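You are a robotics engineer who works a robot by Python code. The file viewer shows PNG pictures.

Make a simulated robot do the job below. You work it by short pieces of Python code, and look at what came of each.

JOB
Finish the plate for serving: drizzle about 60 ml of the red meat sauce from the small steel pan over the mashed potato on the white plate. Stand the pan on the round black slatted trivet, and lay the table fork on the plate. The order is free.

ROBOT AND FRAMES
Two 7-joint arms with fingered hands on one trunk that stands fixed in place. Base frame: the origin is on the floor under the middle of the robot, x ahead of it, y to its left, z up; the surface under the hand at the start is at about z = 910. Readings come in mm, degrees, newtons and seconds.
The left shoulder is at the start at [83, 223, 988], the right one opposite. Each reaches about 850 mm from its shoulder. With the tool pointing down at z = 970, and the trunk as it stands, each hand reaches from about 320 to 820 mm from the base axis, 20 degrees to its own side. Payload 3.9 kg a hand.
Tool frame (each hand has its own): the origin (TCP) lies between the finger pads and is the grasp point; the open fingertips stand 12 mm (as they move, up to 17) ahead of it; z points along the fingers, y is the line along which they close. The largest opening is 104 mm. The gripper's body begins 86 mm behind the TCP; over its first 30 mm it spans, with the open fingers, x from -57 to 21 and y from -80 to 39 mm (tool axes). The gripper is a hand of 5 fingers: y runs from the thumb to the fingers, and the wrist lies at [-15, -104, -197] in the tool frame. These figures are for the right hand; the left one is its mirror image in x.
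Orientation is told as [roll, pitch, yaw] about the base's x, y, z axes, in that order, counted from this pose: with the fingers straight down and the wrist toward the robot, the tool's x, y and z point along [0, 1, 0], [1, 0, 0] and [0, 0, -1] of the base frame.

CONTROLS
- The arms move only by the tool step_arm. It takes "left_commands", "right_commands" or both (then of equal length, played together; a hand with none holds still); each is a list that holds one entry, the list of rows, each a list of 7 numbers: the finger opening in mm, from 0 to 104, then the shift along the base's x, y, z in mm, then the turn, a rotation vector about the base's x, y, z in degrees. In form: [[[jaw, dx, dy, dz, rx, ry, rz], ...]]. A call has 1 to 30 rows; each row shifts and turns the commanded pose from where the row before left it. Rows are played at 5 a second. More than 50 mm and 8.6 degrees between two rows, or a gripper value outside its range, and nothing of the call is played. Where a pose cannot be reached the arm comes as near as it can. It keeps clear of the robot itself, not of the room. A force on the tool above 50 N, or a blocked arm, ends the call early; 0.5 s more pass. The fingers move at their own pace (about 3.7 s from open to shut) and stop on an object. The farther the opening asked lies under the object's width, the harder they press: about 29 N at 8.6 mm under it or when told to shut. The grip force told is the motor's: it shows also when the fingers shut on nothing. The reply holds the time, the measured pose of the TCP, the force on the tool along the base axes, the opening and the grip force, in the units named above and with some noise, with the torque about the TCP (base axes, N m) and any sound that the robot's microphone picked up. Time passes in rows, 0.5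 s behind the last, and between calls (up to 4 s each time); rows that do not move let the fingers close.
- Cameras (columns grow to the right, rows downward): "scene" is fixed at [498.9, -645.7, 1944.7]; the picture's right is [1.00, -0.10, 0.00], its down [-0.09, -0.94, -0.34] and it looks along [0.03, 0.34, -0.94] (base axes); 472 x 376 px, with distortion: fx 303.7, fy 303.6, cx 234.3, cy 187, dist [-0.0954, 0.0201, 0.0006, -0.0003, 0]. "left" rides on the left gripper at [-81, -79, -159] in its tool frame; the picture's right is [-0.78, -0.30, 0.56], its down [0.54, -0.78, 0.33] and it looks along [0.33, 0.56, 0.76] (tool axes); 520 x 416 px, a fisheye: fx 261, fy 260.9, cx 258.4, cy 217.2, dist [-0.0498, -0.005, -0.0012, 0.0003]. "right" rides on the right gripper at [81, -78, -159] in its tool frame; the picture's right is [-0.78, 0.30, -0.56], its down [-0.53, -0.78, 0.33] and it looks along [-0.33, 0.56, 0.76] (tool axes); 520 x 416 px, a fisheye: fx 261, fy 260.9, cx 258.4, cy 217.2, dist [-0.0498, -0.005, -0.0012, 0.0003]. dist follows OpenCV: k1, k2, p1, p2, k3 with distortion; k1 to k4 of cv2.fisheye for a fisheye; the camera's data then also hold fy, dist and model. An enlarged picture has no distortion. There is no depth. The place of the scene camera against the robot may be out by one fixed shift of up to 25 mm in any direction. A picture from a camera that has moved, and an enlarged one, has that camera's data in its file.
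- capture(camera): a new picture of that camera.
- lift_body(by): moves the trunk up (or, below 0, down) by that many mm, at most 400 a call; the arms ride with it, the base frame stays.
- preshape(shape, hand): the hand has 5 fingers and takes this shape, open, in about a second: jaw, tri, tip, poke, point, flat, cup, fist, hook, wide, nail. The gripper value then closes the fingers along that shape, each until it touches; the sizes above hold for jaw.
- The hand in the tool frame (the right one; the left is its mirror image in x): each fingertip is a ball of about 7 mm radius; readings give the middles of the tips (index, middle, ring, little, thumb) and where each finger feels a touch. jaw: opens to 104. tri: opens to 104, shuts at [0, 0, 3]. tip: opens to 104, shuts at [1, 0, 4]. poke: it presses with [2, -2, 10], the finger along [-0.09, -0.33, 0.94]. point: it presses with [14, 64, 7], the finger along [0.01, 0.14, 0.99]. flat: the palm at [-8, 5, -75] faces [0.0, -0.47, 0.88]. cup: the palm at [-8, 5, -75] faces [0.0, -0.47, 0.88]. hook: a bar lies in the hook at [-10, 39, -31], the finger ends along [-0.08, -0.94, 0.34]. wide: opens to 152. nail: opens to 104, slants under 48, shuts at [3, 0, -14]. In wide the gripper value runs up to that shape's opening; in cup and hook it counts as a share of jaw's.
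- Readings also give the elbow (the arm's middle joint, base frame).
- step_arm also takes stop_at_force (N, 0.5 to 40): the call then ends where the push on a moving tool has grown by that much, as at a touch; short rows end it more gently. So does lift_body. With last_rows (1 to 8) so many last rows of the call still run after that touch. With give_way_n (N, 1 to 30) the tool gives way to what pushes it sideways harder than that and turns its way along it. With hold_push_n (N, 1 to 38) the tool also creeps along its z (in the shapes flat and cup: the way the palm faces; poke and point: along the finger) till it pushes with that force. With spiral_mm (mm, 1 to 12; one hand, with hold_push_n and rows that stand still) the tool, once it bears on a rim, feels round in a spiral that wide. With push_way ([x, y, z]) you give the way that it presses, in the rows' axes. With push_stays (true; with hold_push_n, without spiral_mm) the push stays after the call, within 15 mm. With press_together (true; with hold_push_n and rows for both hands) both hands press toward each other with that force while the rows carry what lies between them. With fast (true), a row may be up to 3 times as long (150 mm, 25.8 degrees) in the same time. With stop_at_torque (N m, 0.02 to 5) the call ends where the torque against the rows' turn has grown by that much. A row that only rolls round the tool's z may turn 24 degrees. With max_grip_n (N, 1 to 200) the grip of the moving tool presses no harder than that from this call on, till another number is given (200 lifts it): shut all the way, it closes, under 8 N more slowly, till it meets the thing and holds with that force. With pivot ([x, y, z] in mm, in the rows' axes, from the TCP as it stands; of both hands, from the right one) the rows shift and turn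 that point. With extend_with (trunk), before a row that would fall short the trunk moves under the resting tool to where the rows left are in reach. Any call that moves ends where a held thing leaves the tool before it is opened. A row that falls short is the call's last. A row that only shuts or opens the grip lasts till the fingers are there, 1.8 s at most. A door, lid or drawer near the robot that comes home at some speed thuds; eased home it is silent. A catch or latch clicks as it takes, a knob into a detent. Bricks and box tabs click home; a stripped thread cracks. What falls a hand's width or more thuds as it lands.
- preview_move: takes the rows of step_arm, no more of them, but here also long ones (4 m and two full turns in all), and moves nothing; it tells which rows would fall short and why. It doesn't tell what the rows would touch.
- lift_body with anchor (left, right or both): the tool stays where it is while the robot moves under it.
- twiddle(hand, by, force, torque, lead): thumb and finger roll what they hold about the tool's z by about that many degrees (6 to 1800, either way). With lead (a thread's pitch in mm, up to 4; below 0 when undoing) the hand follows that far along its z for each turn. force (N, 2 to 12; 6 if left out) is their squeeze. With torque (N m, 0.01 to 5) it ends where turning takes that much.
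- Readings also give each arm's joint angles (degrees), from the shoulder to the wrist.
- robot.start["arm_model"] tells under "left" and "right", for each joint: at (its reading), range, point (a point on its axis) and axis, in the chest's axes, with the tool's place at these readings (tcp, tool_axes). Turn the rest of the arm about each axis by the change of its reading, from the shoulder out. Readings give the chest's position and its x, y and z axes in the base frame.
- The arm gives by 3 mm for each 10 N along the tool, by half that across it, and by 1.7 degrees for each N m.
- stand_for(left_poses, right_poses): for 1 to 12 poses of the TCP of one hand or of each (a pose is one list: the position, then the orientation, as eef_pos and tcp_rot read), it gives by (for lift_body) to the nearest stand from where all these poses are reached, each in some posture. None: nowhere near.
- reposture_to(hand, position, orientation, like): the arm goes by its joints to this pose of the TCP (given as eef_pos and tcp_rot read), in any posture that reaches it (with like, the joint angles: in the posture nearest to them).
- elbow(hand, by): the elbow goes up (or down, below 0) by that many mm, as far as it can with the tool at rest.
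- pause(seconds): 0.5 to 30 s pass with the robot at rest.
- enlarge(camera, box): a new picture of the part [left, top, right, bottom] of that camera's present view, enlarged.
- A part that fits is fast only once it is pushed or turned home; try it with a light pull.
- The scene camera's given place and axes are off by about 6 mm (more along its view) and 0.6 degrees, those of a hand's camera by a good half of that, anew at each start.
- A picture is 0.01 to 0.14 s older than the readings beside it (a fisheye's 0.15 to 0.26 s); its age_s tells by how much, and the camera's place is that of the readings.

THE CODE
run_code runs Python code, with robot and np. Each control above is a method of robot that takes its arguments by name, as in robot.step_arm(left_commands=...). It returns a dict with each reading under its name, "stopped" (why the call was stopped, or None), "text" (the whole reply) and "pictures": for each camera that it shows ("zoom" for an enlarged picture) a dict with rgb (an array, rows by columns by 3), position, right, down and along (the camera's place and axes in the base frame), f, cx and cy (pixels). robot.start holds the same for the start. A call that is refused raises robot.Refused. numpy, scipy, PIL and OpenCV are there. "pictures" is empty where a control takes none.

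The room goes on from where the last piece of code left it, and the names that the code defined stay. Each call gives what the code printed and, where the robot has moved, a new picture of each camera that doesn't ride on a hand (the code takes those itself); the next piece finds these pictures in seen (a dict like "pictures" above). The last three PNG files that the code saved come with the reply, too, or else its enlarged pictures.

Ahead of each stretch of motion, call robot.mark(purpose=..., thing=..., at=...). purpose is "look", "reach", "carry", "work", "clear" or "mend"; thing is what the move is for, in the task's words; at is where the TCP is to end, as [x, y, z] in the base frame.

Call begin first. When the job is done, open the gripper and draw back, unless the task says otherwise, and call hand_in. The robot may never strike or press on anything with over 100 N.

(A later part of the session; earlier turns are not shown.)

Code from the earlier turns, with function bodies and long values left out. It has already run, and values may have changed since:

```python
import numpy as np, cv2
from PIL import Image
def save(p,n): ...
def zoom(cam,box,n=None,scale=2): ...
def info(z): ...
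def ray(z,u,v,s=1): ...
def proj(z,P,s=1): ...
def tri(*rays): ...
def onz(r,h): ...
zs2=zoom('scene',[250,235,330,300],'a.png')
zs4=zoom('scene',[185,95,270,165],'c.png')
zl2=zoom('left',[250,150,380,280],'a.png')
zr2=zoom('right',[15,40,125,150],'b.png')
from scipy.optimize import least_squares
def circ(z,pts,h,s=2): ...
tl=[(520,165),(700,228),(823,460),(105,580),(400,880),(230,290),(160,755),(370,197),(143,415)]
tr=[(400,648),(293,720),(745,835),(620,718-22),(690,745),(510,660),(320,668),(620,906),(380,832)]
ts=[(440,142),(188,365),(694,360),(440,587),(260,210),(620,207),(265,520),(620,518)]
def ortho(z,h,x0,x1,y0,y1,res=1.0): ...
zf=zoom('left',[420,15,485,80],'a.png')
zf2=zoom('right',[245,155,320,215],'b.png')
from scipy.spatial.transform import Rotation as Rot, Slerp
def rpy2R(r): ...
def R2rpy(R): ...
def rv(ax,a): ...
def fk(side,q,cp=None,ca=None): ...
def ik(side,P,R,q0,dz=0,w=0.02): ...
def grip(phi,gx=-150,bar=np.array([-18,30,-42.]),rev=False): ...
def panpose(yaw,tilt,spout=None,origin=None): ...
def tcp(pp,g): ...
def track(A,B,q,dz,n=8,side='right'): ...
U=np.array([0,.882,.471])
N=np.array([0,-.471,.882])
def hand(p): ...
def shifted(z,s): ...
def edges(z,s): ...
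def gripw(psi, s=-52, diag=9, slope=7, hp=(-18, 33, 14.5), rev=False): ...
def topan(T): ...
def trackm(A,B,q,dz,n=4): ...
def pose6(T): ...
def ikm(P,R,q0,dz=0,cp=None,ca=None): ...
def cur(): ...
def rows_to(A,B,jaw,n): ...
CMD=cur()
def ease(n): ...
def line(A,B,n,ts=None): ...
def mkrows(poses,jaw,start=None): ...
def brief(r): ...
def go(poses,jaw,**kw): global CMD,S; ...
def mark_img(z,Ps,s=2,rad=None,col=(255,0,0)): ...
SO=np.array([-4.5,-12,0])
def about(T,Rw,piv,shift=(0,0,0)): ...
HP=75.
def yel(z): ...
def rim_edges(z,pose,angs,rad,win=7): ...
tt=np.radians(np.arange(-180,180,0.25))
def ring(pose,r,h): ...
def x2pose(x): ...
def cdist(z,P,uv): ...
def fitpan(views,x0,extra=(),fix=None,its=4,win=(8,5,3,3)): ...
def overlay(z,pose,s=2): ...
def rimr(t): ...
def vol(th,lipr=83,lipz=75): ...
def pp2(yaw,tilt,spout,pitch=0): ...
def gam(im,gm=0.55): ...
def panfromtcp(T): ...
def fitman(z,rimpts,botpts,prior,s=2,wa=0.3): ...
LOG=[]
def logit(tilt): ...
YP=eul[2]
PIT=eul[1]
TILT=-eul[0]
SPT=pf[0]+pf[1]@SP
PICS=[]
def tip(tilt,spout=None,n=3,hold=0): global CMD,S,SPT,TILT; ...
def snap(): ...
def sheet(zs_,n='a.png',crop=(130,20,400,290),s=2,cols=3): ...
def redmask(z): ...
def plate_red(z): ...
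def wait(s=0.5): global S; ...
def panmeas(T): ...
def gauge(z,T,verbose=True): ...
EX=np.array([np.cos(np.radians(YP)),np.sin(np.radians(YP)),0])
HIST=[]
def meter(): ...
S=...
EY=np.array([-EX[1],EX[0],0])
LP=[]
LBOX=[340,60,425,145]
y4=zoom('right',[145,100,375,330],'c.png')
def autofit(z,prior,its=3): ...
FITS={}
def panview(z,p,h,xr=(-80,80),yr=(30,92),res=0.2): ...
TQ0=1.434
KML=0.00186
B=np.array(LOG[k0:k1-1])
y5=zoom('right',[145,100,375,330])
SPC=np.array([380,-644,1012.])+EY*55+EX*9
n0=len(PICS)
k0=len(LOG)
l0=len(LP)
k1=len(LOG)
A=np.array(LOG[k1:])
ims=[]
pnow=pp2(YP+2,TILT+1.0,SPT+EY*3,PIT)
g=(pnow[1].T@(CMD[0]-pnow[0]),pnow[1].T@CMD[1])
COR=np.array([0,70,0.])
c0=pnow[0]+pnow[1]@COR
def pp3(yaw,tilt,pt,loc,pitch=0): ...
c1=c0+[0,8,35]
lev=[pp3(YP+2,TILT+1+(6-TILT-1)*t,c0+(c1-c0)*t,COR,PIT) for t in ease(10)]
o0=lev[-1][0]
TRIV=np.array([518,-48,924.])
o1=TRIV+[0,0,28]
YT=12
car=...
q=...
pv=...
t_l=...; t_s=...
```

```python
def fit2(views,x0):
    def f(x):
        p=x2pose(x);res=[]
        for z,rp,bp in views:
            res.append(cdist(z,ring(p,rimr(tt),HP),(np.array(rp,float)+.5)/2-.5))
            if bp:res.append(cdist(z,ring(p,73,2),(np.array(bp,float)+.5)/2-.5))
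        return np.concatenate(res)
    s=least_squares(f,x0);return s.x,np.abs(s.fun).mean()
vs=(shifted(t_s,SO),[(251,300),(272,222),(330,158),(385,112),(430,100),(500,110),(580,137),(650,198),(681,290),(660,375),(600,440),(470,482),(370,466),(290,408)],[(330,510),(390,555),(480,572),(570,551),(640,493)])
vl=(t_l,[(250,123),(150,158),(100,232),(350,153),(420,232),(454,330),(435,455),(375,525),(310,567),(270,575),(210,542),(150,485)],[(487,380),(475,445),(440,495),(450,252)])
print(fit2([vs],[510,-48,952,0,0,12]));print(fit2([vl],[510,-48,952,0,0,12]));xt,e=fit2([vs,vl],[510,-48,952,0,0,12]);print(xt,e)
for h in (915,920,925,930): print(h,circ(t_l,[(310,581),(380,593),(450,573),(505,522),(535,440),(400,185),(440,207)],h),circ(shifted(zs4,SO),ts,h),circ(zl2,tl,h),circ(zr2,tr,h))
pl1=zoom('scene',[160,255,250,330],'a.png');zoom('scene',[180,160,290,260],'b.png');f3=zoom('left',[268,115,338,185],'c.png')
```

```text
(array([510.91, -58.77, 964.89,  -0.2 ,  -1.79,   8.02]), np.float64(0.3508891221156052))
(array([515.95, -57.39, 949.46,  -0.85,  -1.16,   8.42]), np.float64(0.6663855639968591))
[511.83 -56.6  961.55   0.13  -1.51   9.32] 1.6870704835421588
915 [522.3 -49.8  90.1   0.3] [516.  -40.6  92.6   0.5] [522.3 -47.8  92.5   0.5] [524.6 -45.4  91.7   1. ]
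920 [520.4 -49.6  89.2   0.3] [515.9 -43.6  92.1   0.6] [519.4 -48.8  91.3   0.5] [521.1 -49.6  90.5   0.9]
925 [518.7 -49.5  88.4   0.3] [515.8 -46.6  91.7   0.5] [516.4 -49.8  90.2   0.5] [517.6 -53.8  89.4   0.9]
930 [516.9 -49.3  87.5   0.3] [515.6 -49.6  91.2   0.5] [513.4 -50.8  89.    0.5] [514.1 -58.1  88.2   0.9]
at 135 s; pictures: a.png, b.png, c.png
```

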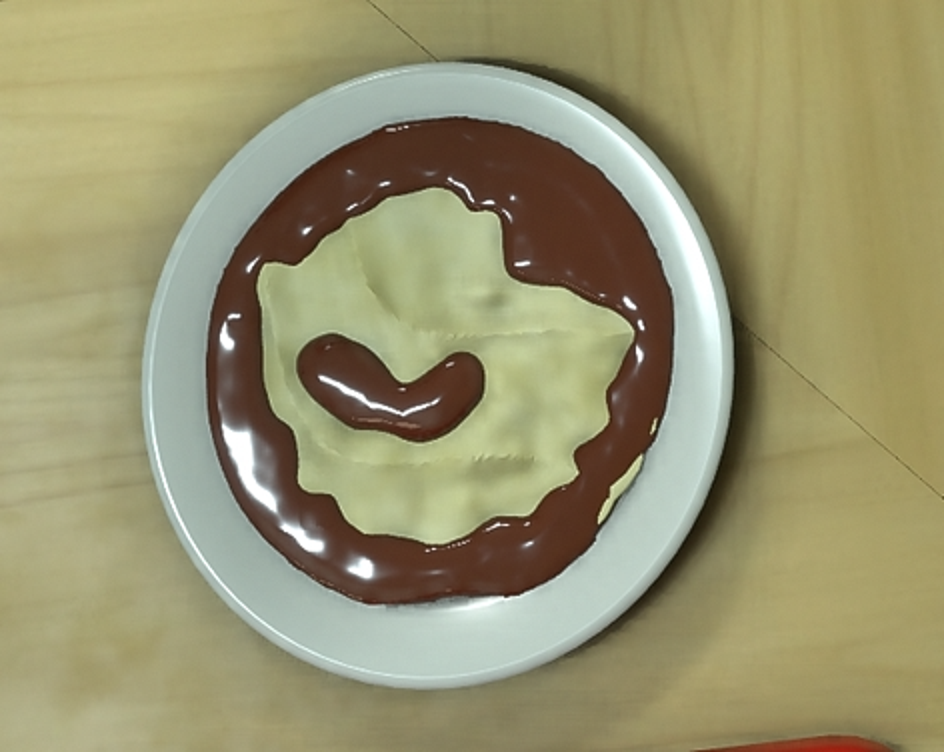

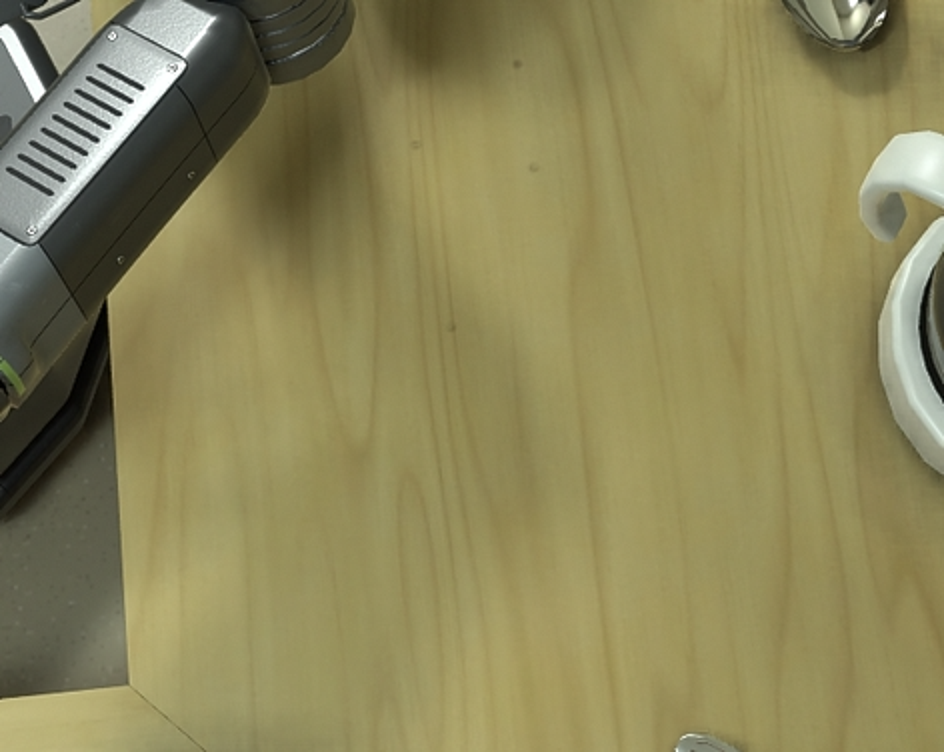

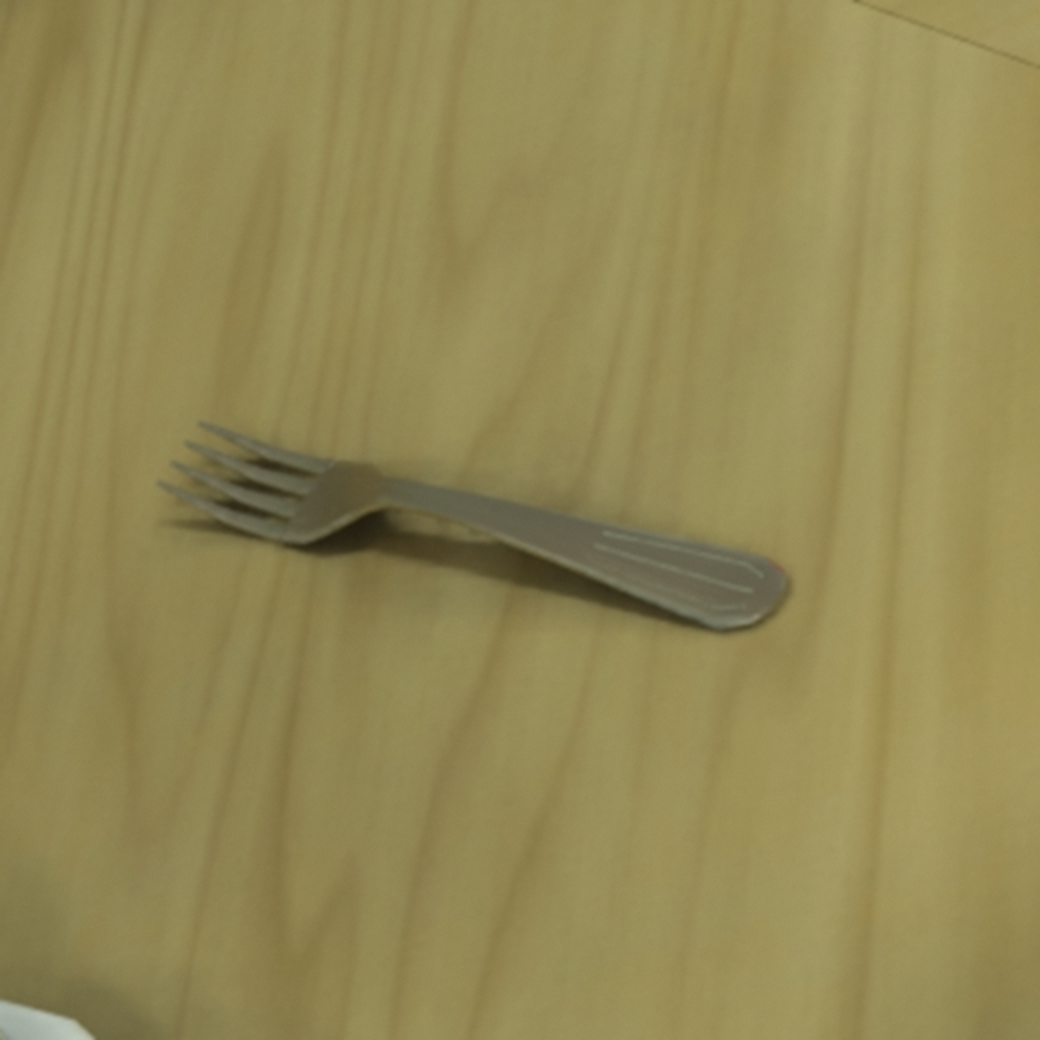

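```python
piv=np.array([512,-56.5,957.]);yax=rv([0,0,1],9)@np.array([0,1,0.])
poses=[];C0=CMD
for d in [4,9,14,19,23,26.5,29.5,32,34,36,38,40,42,44,46,48]:
    t=min(1,d/24);poses.append(about(C0,rv(yax,2.7*t),piv,[6*t,8*t,-d]))
go(poses,0,stop_at_force=5)
t_s=zoom('scene',[175,85,270,161],'a.png');t_l=zoom('left',[270,255,420,405],'b.png');y3=zoom('right',[145,130,405,390],'c.png')
```

```text
time_s: 137.3
right_eef_pos: [341.2, -49.3, 958.8]
right_tcp_rot: [27.4, -34.6, 94.0]
right_contact_force: [-0.2, -0.8, -6.8]
right_ft_torque: [0.05, 1.21, -0.02]
right_gripper_width: 3.6
right_gripper_force: 29.9
right_shape: hook
right_fingertips: [[7.5, -3.9, -43.7], [-10.4, -8.0, -50.5], [-26.3, -14.5, -68.3], [-42.5, -6.5, -54.5], [48.1, 49.7, -42.7]]
right_touch: [[8.5, -2.0, -46.7], [-8.9, -6.2, -52.8], [-25.6, -11.2, -67.4], [-42.2, -4.4, -59.4], [29.3, 1.6, -64.2]]
right_joint angles: [59.5, 42.1, -74.3, 91.0, 144.0, -68.7, -67.8]
right_elbow: [234.1, -431.2, 1078.8]
right joints allow a turn about the tool's z of: [250.0, -120.0]
chest position: [-20.8, -1.6, 1207.2]
stopped in row 10 (right hand): the force on the tool changed by as much as was asked; the commanded pose now lies on the row's line, as far along as the tool got
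stopped stopped in row 10 (right hand): the force on the tool changed by as much as was asked; the commanded pose now lies on the row's line, as far along as the tool got | aim [341.27 -50.89 939.17  28.19 -34.51  93.66]
at 137 s; pictures: scene, a.png, b.png, c.png
```

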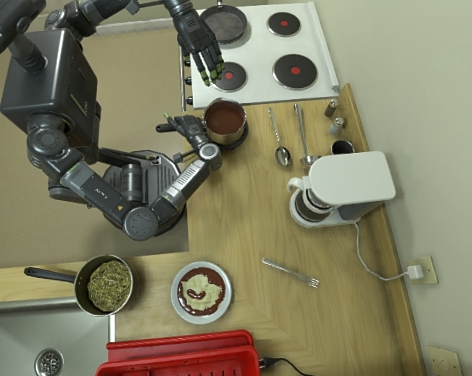

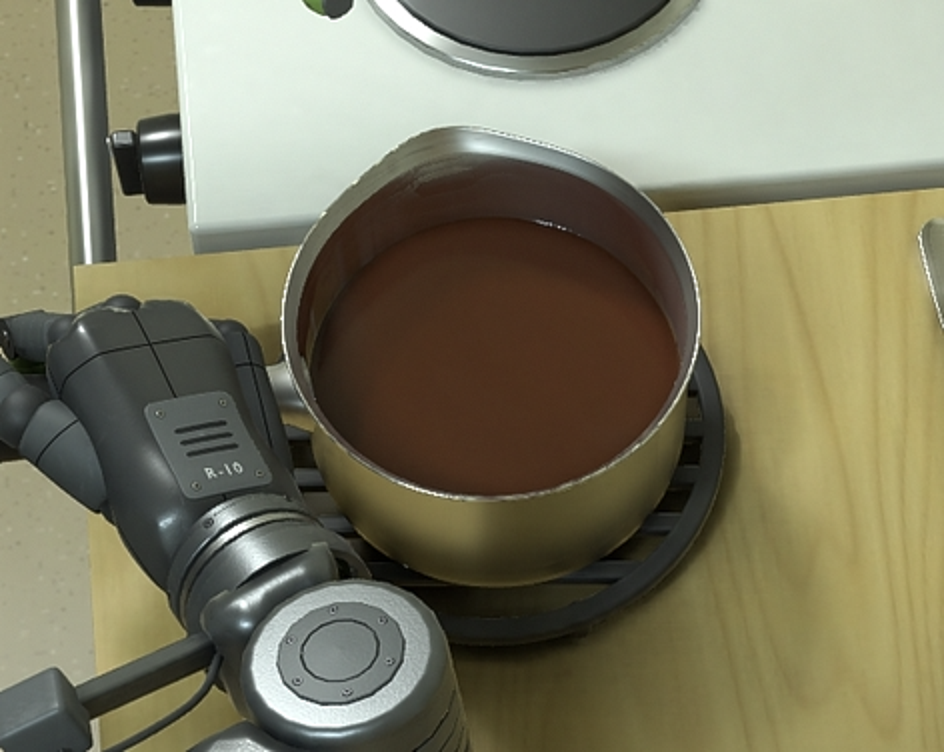

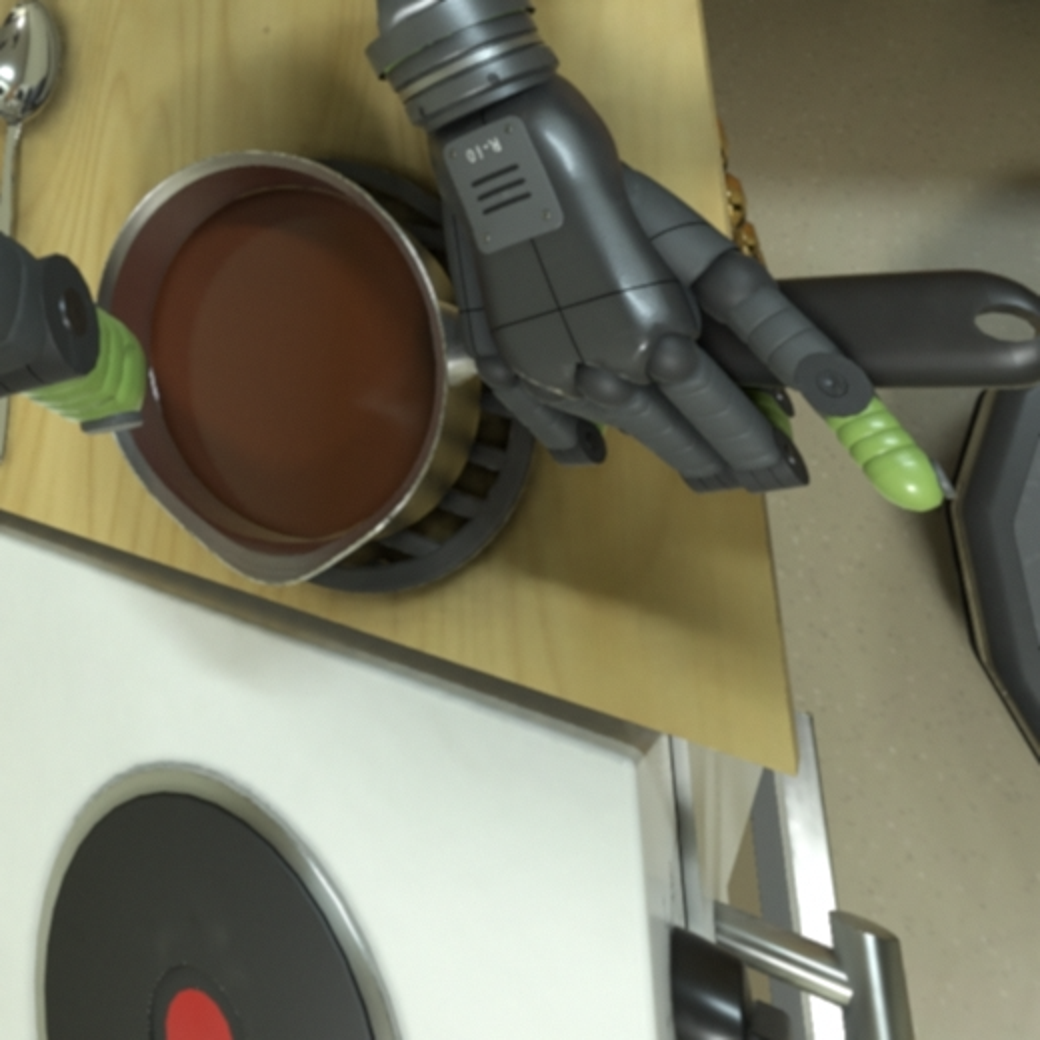

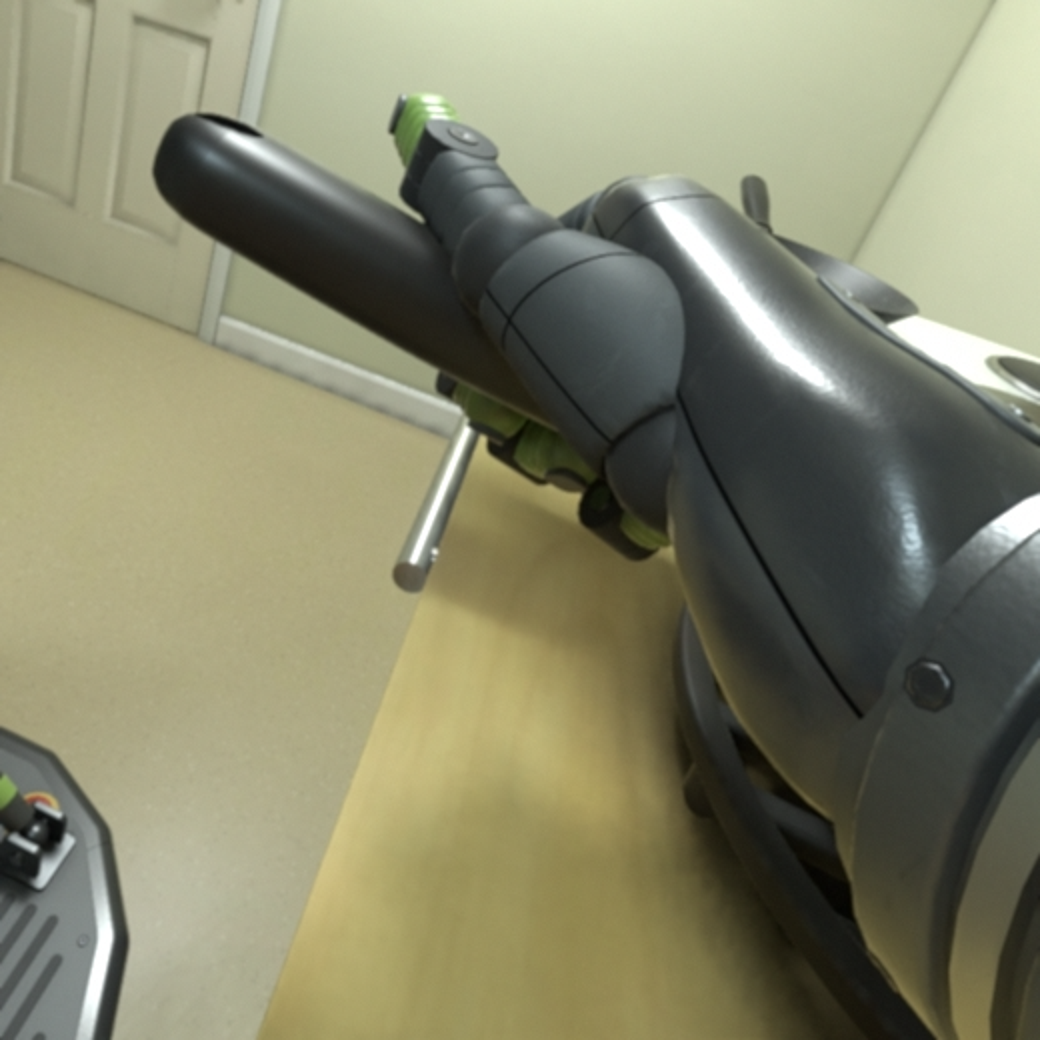

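```python
go(line(CMD,(CMD[0]+[0,0,-4.5],CMD[1]),3),0)
if S['right_contact_force'][2]>-4.5:
    robot.mark(purpose='clear',thing='small steel pan',at=[float(v) for v in CMD[0]+[10,10,70]])
    go([CMD]*2,104)
t_s=zoom('scene',[160,85,265,169],'a.png');t_l=zoom('left',[280,255,430,405],'b.png');y3=zoom('right',[145,130,405,390],'c.png')
```

```text
time_s: 138.2
right_eef_pos: [341.7, -49.1, 956.7]
right_tcp_rot: [27.2, -34.5, 94.2]
right_contact_force: [-2.6, -1.1, -2.4]
right_ft_torque: [-0.08, 0.76, -0.01]
right_gripper_width: 3.6
right_gripper_force: 28.6
right_shape: hook
right_fingertips: [[7.5, -3.9, -43.7], [-9.9, -8.6, -50.3], [-27.2, -14.8, -68.2], [-42.8, -6.9, -55.3], [48.7, 50.2, -42.4]]
right_touch: [[8.0, -1.6, -47.2], [-8.5, -5.8, -52.5], [-26.7, -10.8, -68.6], [-42.5, -5.4, -59.2], [28.5, 0.4, -64.2]]
right_joint angles: [59.4, 41.9, -74.3, 90.5, 143.8, -68.9, -68.1]
right_elbow: [236.9, -426.8, 1077.8]
right joints allow a turn about the tool's z of: [250.0, -120.0]
chest position: [-22.2, -1.3, 1207.0]
stopped None | aim [341.2 -49.3 954.3  27.4 -34.6  94. ]
time_s: 140.6
right_eef_pos: [343.5, -49.5, 958.5]
right_tcp_rot: [26.1, -34.3, 94.8]
right_contact_force: [1.4, -0.4, 2.5]
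right_mean force: [1.06, -0.4, 0.91]
right_ft_torque: [-0.05, 0.14, 0.0]
right_gripper_width: 39.9
right_gripper_force: 0.1
right_shape: hook
right_fingertips: [[8.6, 32.9, -15.8], [-9.4, 36.5, -11.1], [-27.8, 31.9, -15.5], [-47.0, 20.8, -29.7], [49.2, 49.4, -41.9]]
right_touch: [-, -, -, -, [36.1, 15.3, -53.6]]
right_joint angles: [59.7, 42.0, -73.9, 90.9, 143.2, -68.8, -68.0]
right_elbow: [237.2, -429.3, 1075.7]
right joints allow a turn about the tool's z of: [250.0, -120.0]
chest position: [-22.0, -1.2, 1206.9]
stopped None | aim [341.2 -49.3 954.3  27.4 -34.6  94. ]
at 141 s; pictures: scene, a.png, b.png, c.png
```

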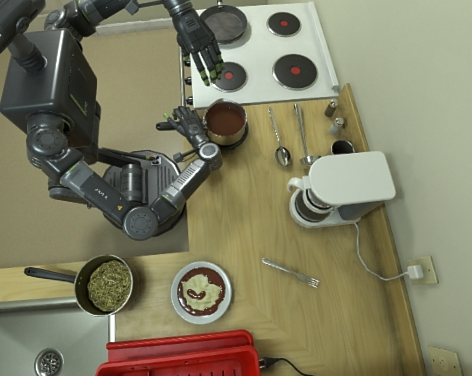

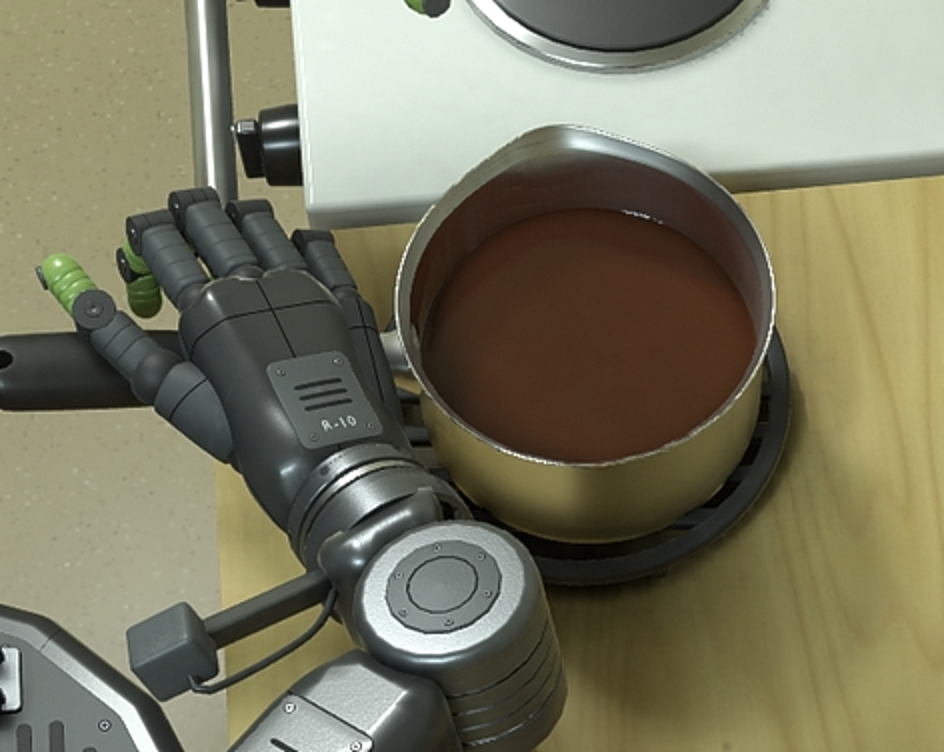

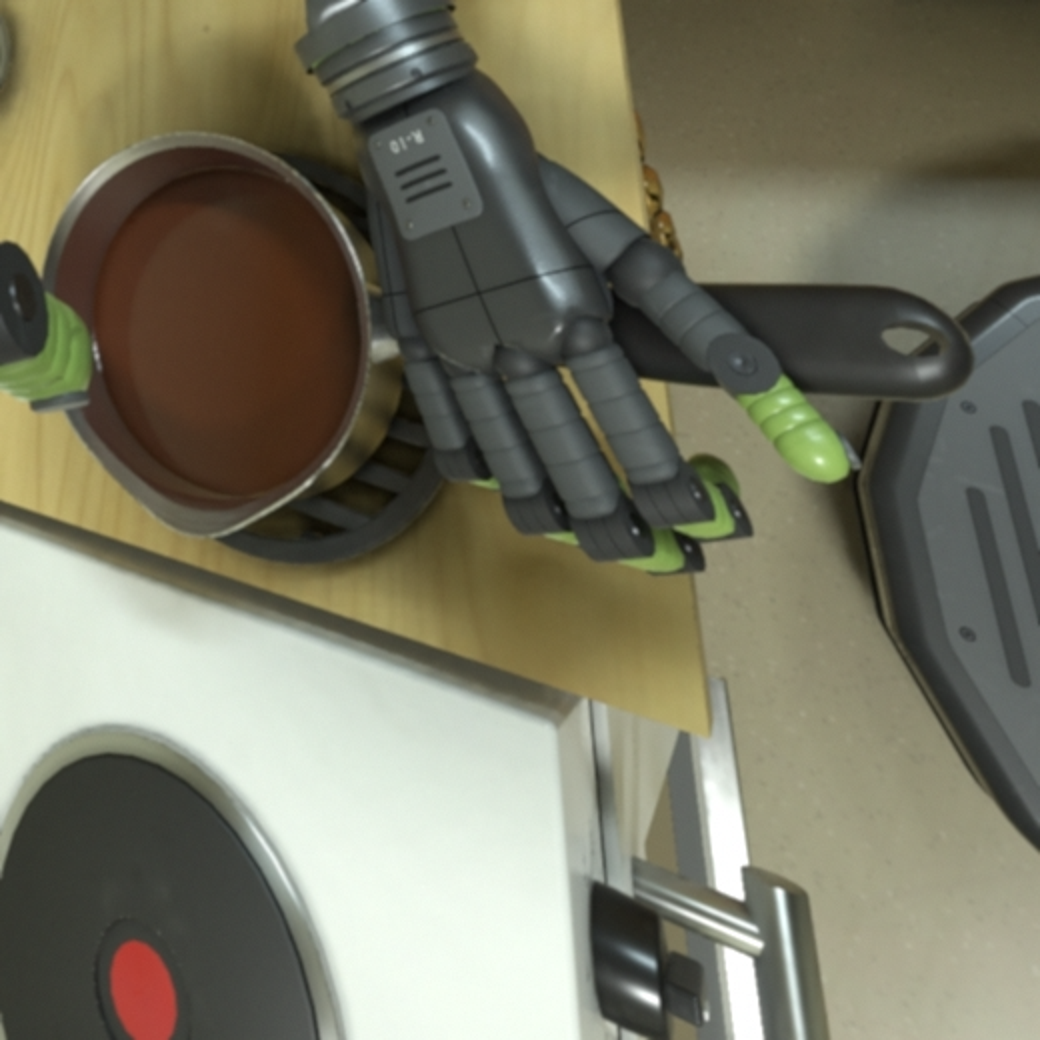

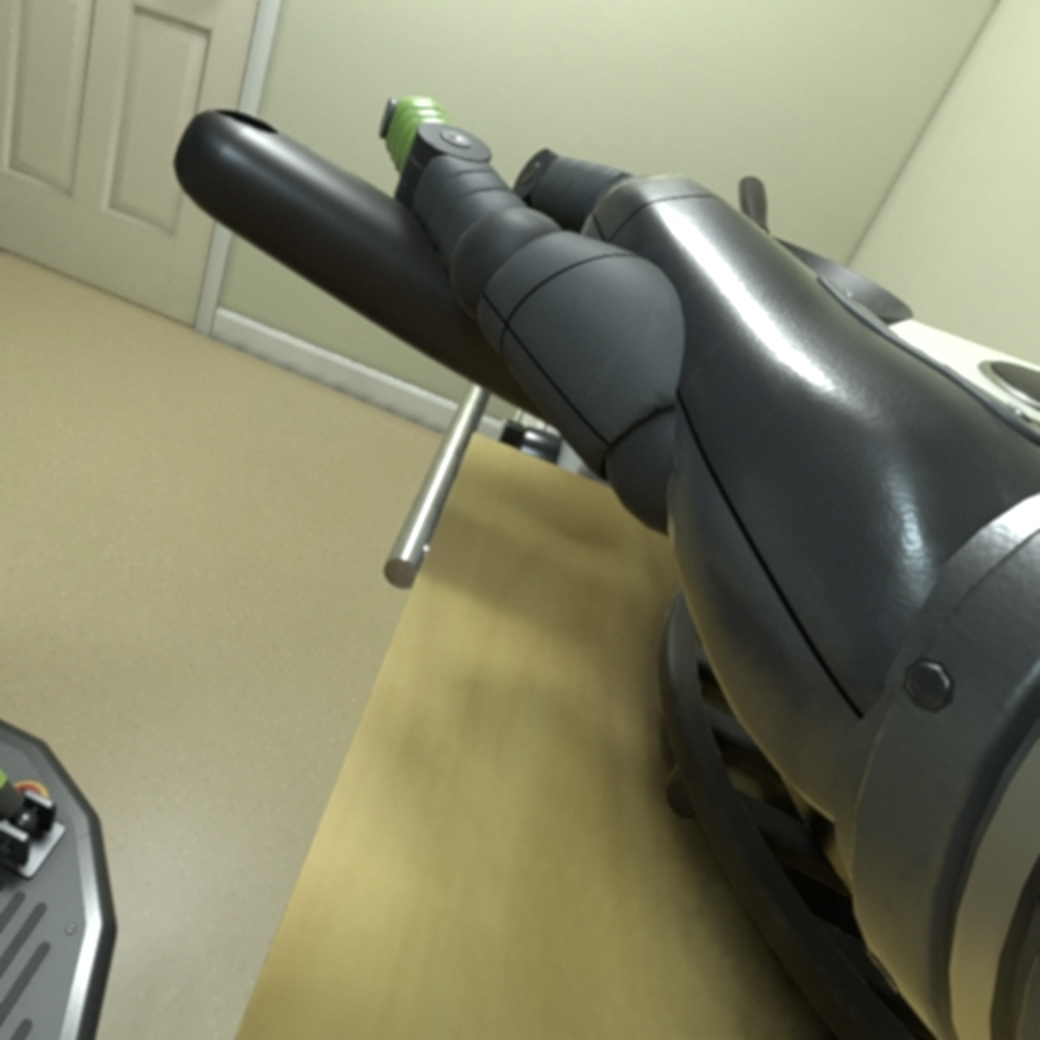

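```python
print('end',tri(ray(f3,778,604,2),ray(zf2,200,652,2),ray(zf,468,857,2)),'neck',tri(ray(f3,385,490,2),ray(zf2,652,408,2),ray(zf,425,678,2)),'tine',tri(ray(f3,158,484,2),ray(zf2,856,251,2),ray(zf,356,608,2)))
for zz,pts in ((f3,[(778,604),(385,490),(178,453)]),(zf2,[(200,652),(652,408),(881,294)]),(zf,[(468,857),(425,678),(385,593)]),(shifted(zs2,SO),[(152,277),(520,438),(791,569)])):
    print([onz(ray(zz,*p,2),h) for p,h in zip(pts,(909,922,920))])
FE=np.array([596,-549,909.]);FY=-31;FD=np.array([np.cos(np.radians(FY)),np.sin(np.radians(FY)),0]);FN=np.array([-FD[1],FD[0],0])
def forkpose(s,yaw,lean,z=920): return np.r_[(FE+FD*s)[:2],z],rv([np.cos(np.radians(yaw)),np.sin(np.radians(yaw)),0],-lean)@rpy2R([0,0,yaw])
for s in (55,78):
  for yaw in (59,45,35):
    print(s,yaw,[(lean,robot.stand_for(right_poses=[pose6(forkpose(s,yaw,lean))])['text']) for lean in (10,20,30,40,50)])
q=np.array(S['right_joint angles'])
for q4 in (2,10,20,30,40):
    q[3]=q4;pts=fk('right',q)[2];print(q4,np.linalg.norm(pts[5]-pts[1]))
```

```text
end (array([ 598.5, -549.2,  903.9]), [1.4, 0.7, 2.0]) neck (array([ 694.7, -607.2,  919.2]), [2.8, 1.4, 3.9]) tine (array([ 768. , -639.7,  918.2]), [1.7, 1.2, 2.8])
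[array([ 597.5, -545.2,  909. ]), array([ 696.3, -606.1,  922. ]), array([ 764. , -647.2,  920. ])]
[array([ 594.9, -546.9,  909. ]), array([ 692.9, -604.9,  922. ]), array([ 762.1, -646.6,  920. ])]
[array([ 592.2, -543.2,  909. ]), array([ 686.6, -602. ,  922. ]), array([ 756.3, -644.4,  920. ])]
[array([ 599. , -552.1,  909. ]), array([ 698.3, -609.2,  922. ]), array([ 770.3, -652.5,  920. ])]
55 59 [(10, 'by: None'), (20, 'by: None'), (30, 'by: -200.0'), (40, 'by: -200.0'), (50, 'by: -200.0')]
55 45 [(10, 'by: None'), (20, 'by: None'), (30, 'by: -200.0'), (40, 'by: -200.0'), (50, 'by: -200.0')]
55 35 [(10, 'by: None'), (20, 'by: -200.0'), (30, 'by: -200.0'), (40, 'by: -200.0'), (50, 'by: -200.0')]
78 59 [(10, 'by: None'), (20, 'by: None'), (30, 'by: None'), (40, 'by: -200.0'), (50, 'by: -300.0')]
78 45 [(10, 'by: None'), (20, 'by: None'), (30, 'by: -200.0'), (40, 'by: -200.0'), (50, 'by: -300.0')]
78 35 [(10, 'by: None'), (20, 'by: None'), (30, 'by: -200.0'), (40, 'by: -200.0'), (50, 'by: -300.0')]
2 630.6032140331944
10 631.1003042956834
20 627.4061062473259
30 618.9449342368007
40 605.7815151666169
at 141 s; pictures: scene
```

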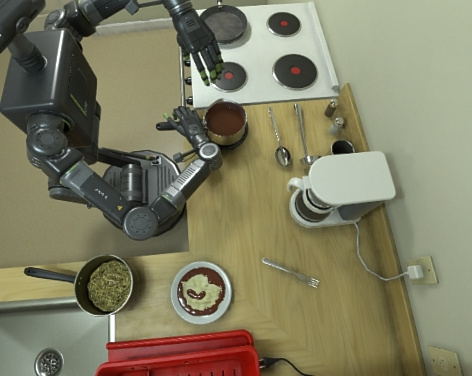

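```python
FE=np.array([597,-548,906.]);cp0=robot.start['chest position'];ca0=robot.start['chest axes']
uW=CMD[1]@U;nW=CMD[1]@N;print(uW,nW)
FG=forkpose(78,52,33,z=919)
MID=(np.array([520,-470,1030.]),FG[1])
q=np.array(S['right_joint angles'])
for T in line(CMD,MID,3): q,m,pts=ikm(*T,q);print('hi',q.round(),round(m),pts[3].round(),pts[5].round())
for t in (.33,.66,1):
    cp=np.array(S['chest position'])*(1-t)+t*np.array(cp0);ca=rv([0,1,0],1.1+13.7*t).T
    q,m,pts=ikm(*MID,q,cp=cp,ca=ca);print('dn',q.round(),round(m),pts[3].round(),pts[5].round())
for T in line(MID,FG,3): q,m,pts=ikm(*T,q,cp=cp0,ca=ca0);print('lo',q.round(),round(m),pts[3].round(),pts[5].round())
PL=np.array([390,-636,0.]);qf=q
for psi in (-10,-31,-55,-80):
    Rz=rv([0,0,1],psi-FY);T=(PL+Rz@(FN*65-FD*18)+[0,0,935],Rz@FG[1]);q=qf
    for X in line(FG,T,4): q,m,pts=ikm(*X,q,cp=cp0,ca=ca0)
    print(psi,T[0].round(),q.round(),round(m),pts[3].round(),pts[5].round())
```

```text
[-0.28  0.95  0.16] [-0.41  0.03 -0.91]
hi [ 63.  60. -69.  98. 132. -65. -62.] 32 [ 179. -497. 1128.] [ 435. -334. 1114.]
hi [ 69.  78. -66. 100. 110. -55. -57.] 44 [ 101. -538. 1181.] [ 390. -451. 1195.]
hi [ 70.  81. -66.  95.  90. -45. -51.] 49 [  82. -543. 1190.] [ 381. -494. 1204.]
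dn [ 78.  84. -59.  99.  92. -56. -49.] 45 [  92. -546. 1130.] [ 381. -494. 1204.]
dn [ 89.  83. -52.  98.  94. -69. -48.] 46 [ 116. -546. 1065.] [ 381. -494. 1204.]
dn [104.  79. -47.  95.  93. -84. -46.] 31 [ 160. -542. 1001.] [ 381. -494. 1204.]
lo [101.  76. -50.  86.  92. -79. -54.] 36 [ 176. -538.  995.] [ 420. -526. 1173.]
lo [ 99.  68. -52.  65.  91. -74. -70.] 41 [ 221. -521.  986.] [ 485. -580. 1123.]
lo [101.  59. -53.  45.  91. -72. -83.] 43 [ 265. -497.  988.] [ 525. -612. 1093.]
-10 [ 384. -569.  935.] [ 98. 109. -64.  91. 131. -79. -98.] 33 [  -5. -539. 1008.] [ 262. -641. 1109.]
-31 [ 408. -571.  935.] [ 96. 110. -63. 101. 116. -64. -73.] 37 [ -12. -536. 1012.] [ 269. -595. 1109.]
-55 [ 433. -584.  935.] [ 93. 107. -59. 107.  91. -60. -36.] 37 [   8. -542. 1014.] [ 296. -549. 1109.]
-80 [ 451. -607.  935.] [ 92.  98. -57. 106.  66. -73.  -5.] 38 [  59. -550. 1005.] [ 342. -518. 1109.]
at 141 s; pictures: none, as the robot has not moved
```

```python
SH=fk('right',S['right_joint angles'],S['chest position'],S['chest axes'])[2][1];print(SH)
UP=(CMD[0]+[0,6,70],CMD[1])
for s,yaw,lean in [(78,52,45),(78,52,50),(78,52,55),(70,50,45),(70,50,50),(70,45,45),(70,45,50),(62,50,45),(62,50,50),(70,40,45),(70,40,40)]:
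    T=forkpose(s,yaw,lean,918);w=T[0]+T[1]@np.array([-15,-104,-197.])
    way=[UP,(T[0]+[-25,15,50],T[1]),T]
    print(s,yaw,lean,w.round(),round(np.linalg.norm(w-SH)),robot.preview_move(right_commands=[mkrows(way,104)])['text'].split('right fingertips')[0].replace('\n',' | '))
```

```text
[  17.02 -222.1  1206.8 ]
78 52 45 [ 498. -591. 1068.] 622 every row is in reach | 
78 52 50 [ 489. -583. 1056.] 613 every row is in reach | 
78 52 55 [ 479. -576. 1043.] 605 every row is in reach | 
70 50 45 [ 492. -581. 1068.] 611 every row is in reach | 
70 50 50 [ 482. -573. 1056.] 602 every row is in reach | 
70 45 45 [ 492. -567. 1068.] 603 every row is in reach | 
70 45 50 [ 484. -558. 1056.] 594 every row is in reach | 
62 50 45 [ 485. -577. 1068.] 603 every row is in reach | 
62 50 50 [ 475. -569. 1056.] 594 every row is in reach | 
70 40 45 [ 495. -552. 1068.] 597 every row is in reach | 
70 40 40 [ 503. -563. 1079.] 607 every row is in reach |
at 141 s; pictures: scene
```

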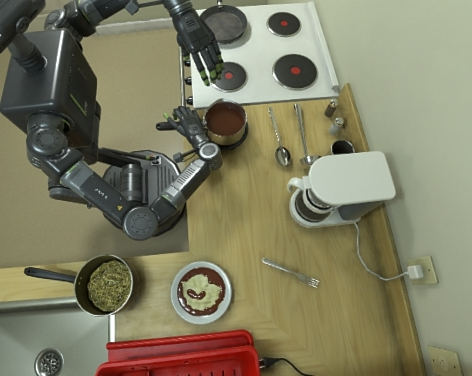

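```python
CMD=cur();FG=forkpose(78,53,47,918);HOV=(FG[0]-FD*22+[0,0,55],FG[1])
from scipy.interpolate import CubicSpline
P0_=CMD[0];pre=[P0_+uW*u+[0,0,h] for u,h in [(1,3),(4,9),(6,20),(7,36),(7,55),(5,74)]]
B=np.array([pre[-1],pre[-1]+[0,-10,75],[520,-400,1080],HOV[0]]);ts=np.linspace(0,1,400)[:,None]
C=(1-ts)**3*B[0]+3*ts*(1-ts)**2*B[1]+3*ts**2*(1-ts)*B[2]+ts**3*B[3];al=np.r_[0,np.cumsum(np.linalg.norm(np.diff(C,axis=0),axis=1))]
st=np.array([22,27,33,39,43,45,46,46,46,46,45,43,40,36,31,25,18,11,5.]);fr=np.cumsum(st)/st.sum();sl=Slerp([0,1],Rot.from_matrix([CMD[1],HOV[1]]))
poses=[(p,CMD[1]) for p in pre]+[(np.array([np.interp(f*al[-1],al,C[:,k]) for k in range(3)]),sl(min(1,f)).as_matrix()) for f in fr]
print(al[-1],[p[0].round().tolist() for p in poses[5:11]])
pv=robot.preview_move(right_commands=[mkrows(poses,104)])['text'];print(pv)
if pv.startswith('every row'):
    robot.mark(purpose='reach',thing='table fork',at=[float(v) for v in FG[0]])
    go(poses,104)
    if not S['stopped']:
        S=robot.preshape(shape='tip',hand='right');brief(S)
    k_s=zoom('scene',[240,220,330,292],'a.png');k_l=zoom('left',[265,100,355,190],'b.png')
    Rr=robot.capture(camera='right')['pictures']['right'];Image.fromarray(Rr['rgb']).resize((1040,832),Image.BICUBIC).save('c.png')
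```

```text
641.7436450524604 [[342.0, -45.0, 1033.0], [346.0, -55.0, 1051.0], [357.0, -77.0, 1063.0], [371.0, -105.0, 1070.0], [389.0, -140.0, 1074.0], [408.0, -177.0, 1075.0]]
every row is in reach
right fingertips at the last pose, as now bent (base frame): [[648.0, -540.0, 975.0], [664.0, -547.0, 984.0], [667.0, -558.0, 1000.0], [663.0, -568.0, 1024.0], [620.0, -499.0, 964.0]]
time_s: 146.9
right_eef_pos: [642.2, -576.8, 969.2]
right_tcp_rot: [-45.5, -0.8, 52.8]
right_contact_force: [-0.1, 0.0, 0.5]
right_ft_torque: [0.0, -0.01, -0.01]
right_gripper_width: 39.9
right_gripper_force: 0.0
right_shape: hook
right_fingertips: [[8.6, 32.9, -15.8], [-9.4, 36.5, -11.1], [-27.8, 31.9, -15.5], [-47.0, 20.8, -29.7], [49.2, 49.4, -41.9]]
right_joint angles: [68.1, 60.7, -66.3, 50.8, 111.4, -35.2, -98.2]
right_elbow: [180.3, -499.4, 1145.3]
right joints allow a turn about the tool's z of: [20.0, -40.0]
chest position: [-23.0, -3.0, 1206.7]
stopped None | aim [ 645.   -576.84  973.    -47.      0.     53.  ]
time_s: 147.8
right_eef_pos: [642.2, -576.7, 969.0]
right_tcp_rot: [-45.5, -0.8, 52.8]
right_contact_force: [-0.6, 0.7, -0.3]
right_ft_torque: [0.01, 0.01, -0.01]
right_gripper_width: 91.8
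right_gripper_force: 0.0
right_shape: tip
right_fingertips: [[0.1, 58.4, 2.1], [-9.4, -3.3, -43.8], [-25.5, -6.6, -53.0], [-37.8, -8.0, -57.1], [8.0, -52.9, 4.0]]
right_joint angles: [68.1, 60.7, -66.3, 50.8, 111.4, -35.2, -98.2]
right_elbow: [180.3, -499.4, 1145.3]
chest position: [-23.0, -3.1, 1206.7]
at 148 s; pictures: scene, a.png, b.png, c.png
```

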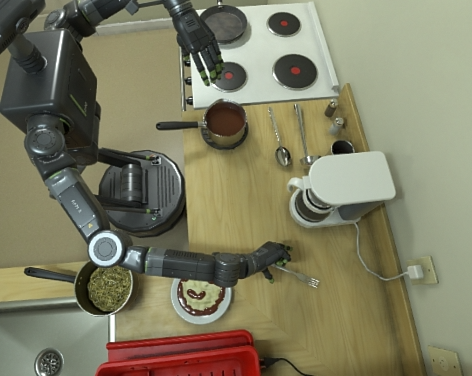

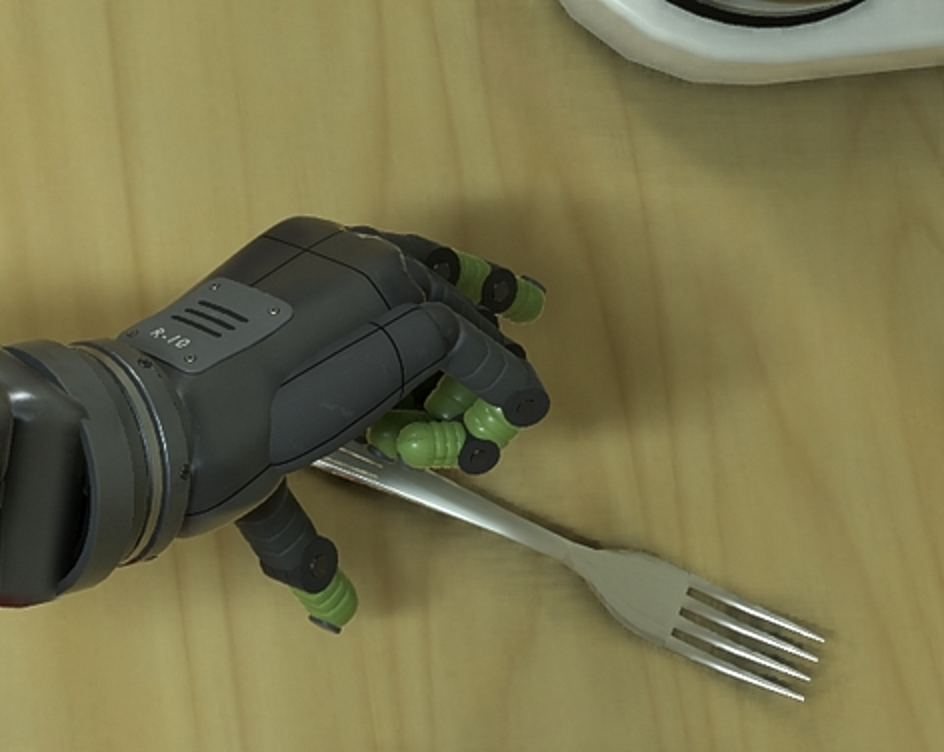

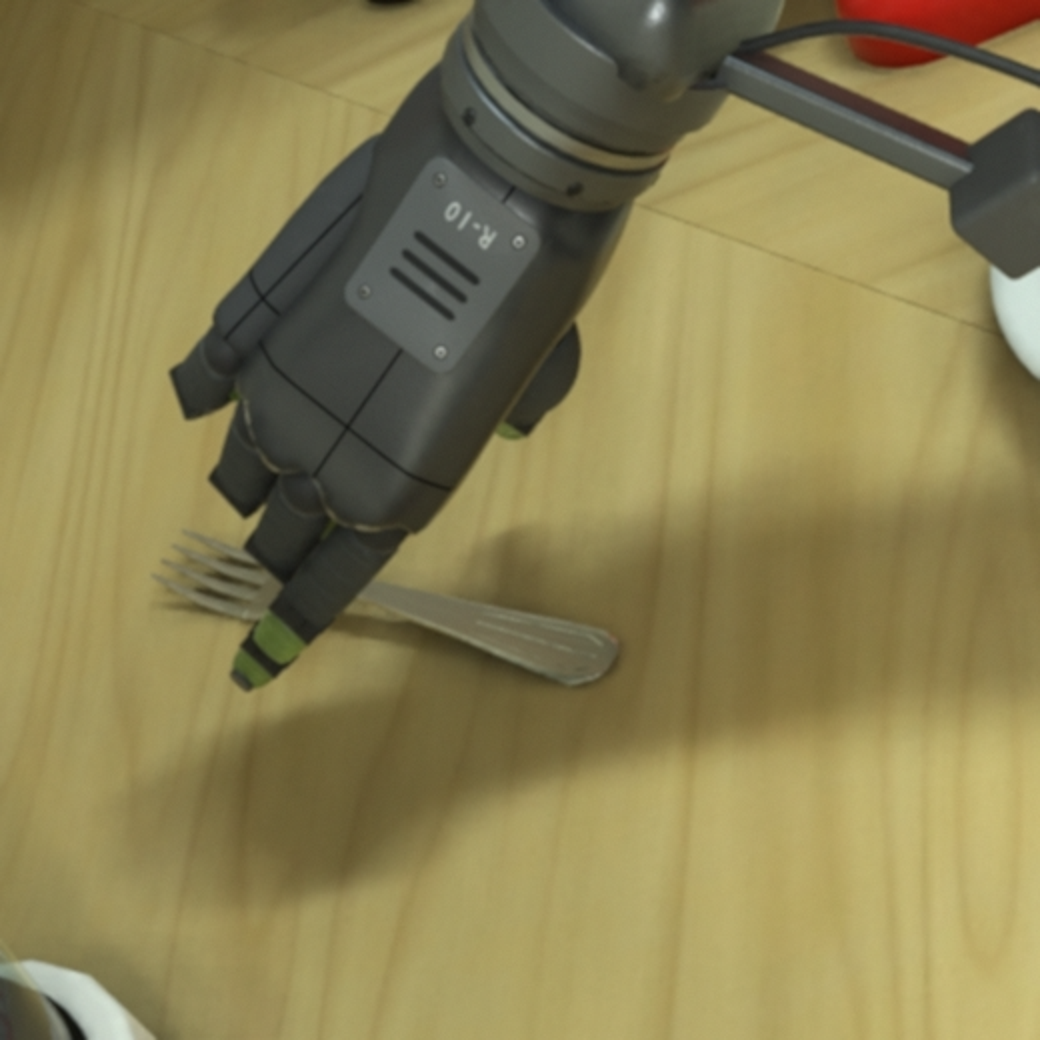

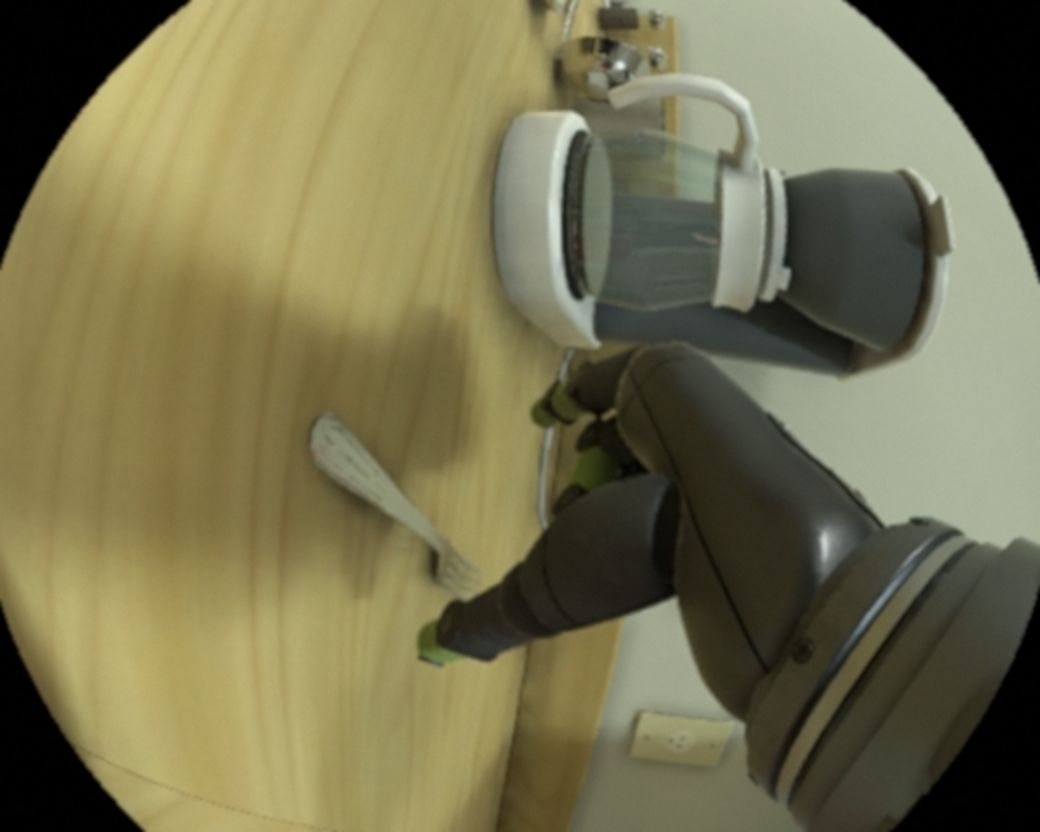

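```python
CMD=cur();Pn,Rn=CMD;tips=np.array([S['right_fingertips'][0],[0,-59,2.4]])@Rn.T+Pn
k_s=zoom('scene',[245,228,325,292]);k_r=zoom('right',[145,185,295,335])
Image.fromarray(gam(mark_img(shifted(k_s,SO),tips,rad=7),.8)).save('a.png');Image.fromarray(gam(mark_img(k_r,tips,rad=7),.8)).save('b.png')
pan_s=zoom('scene',[150,85,260,173],'c.png')
```

```text
at 148 s; pictures: a.png, b.png, c.png
```

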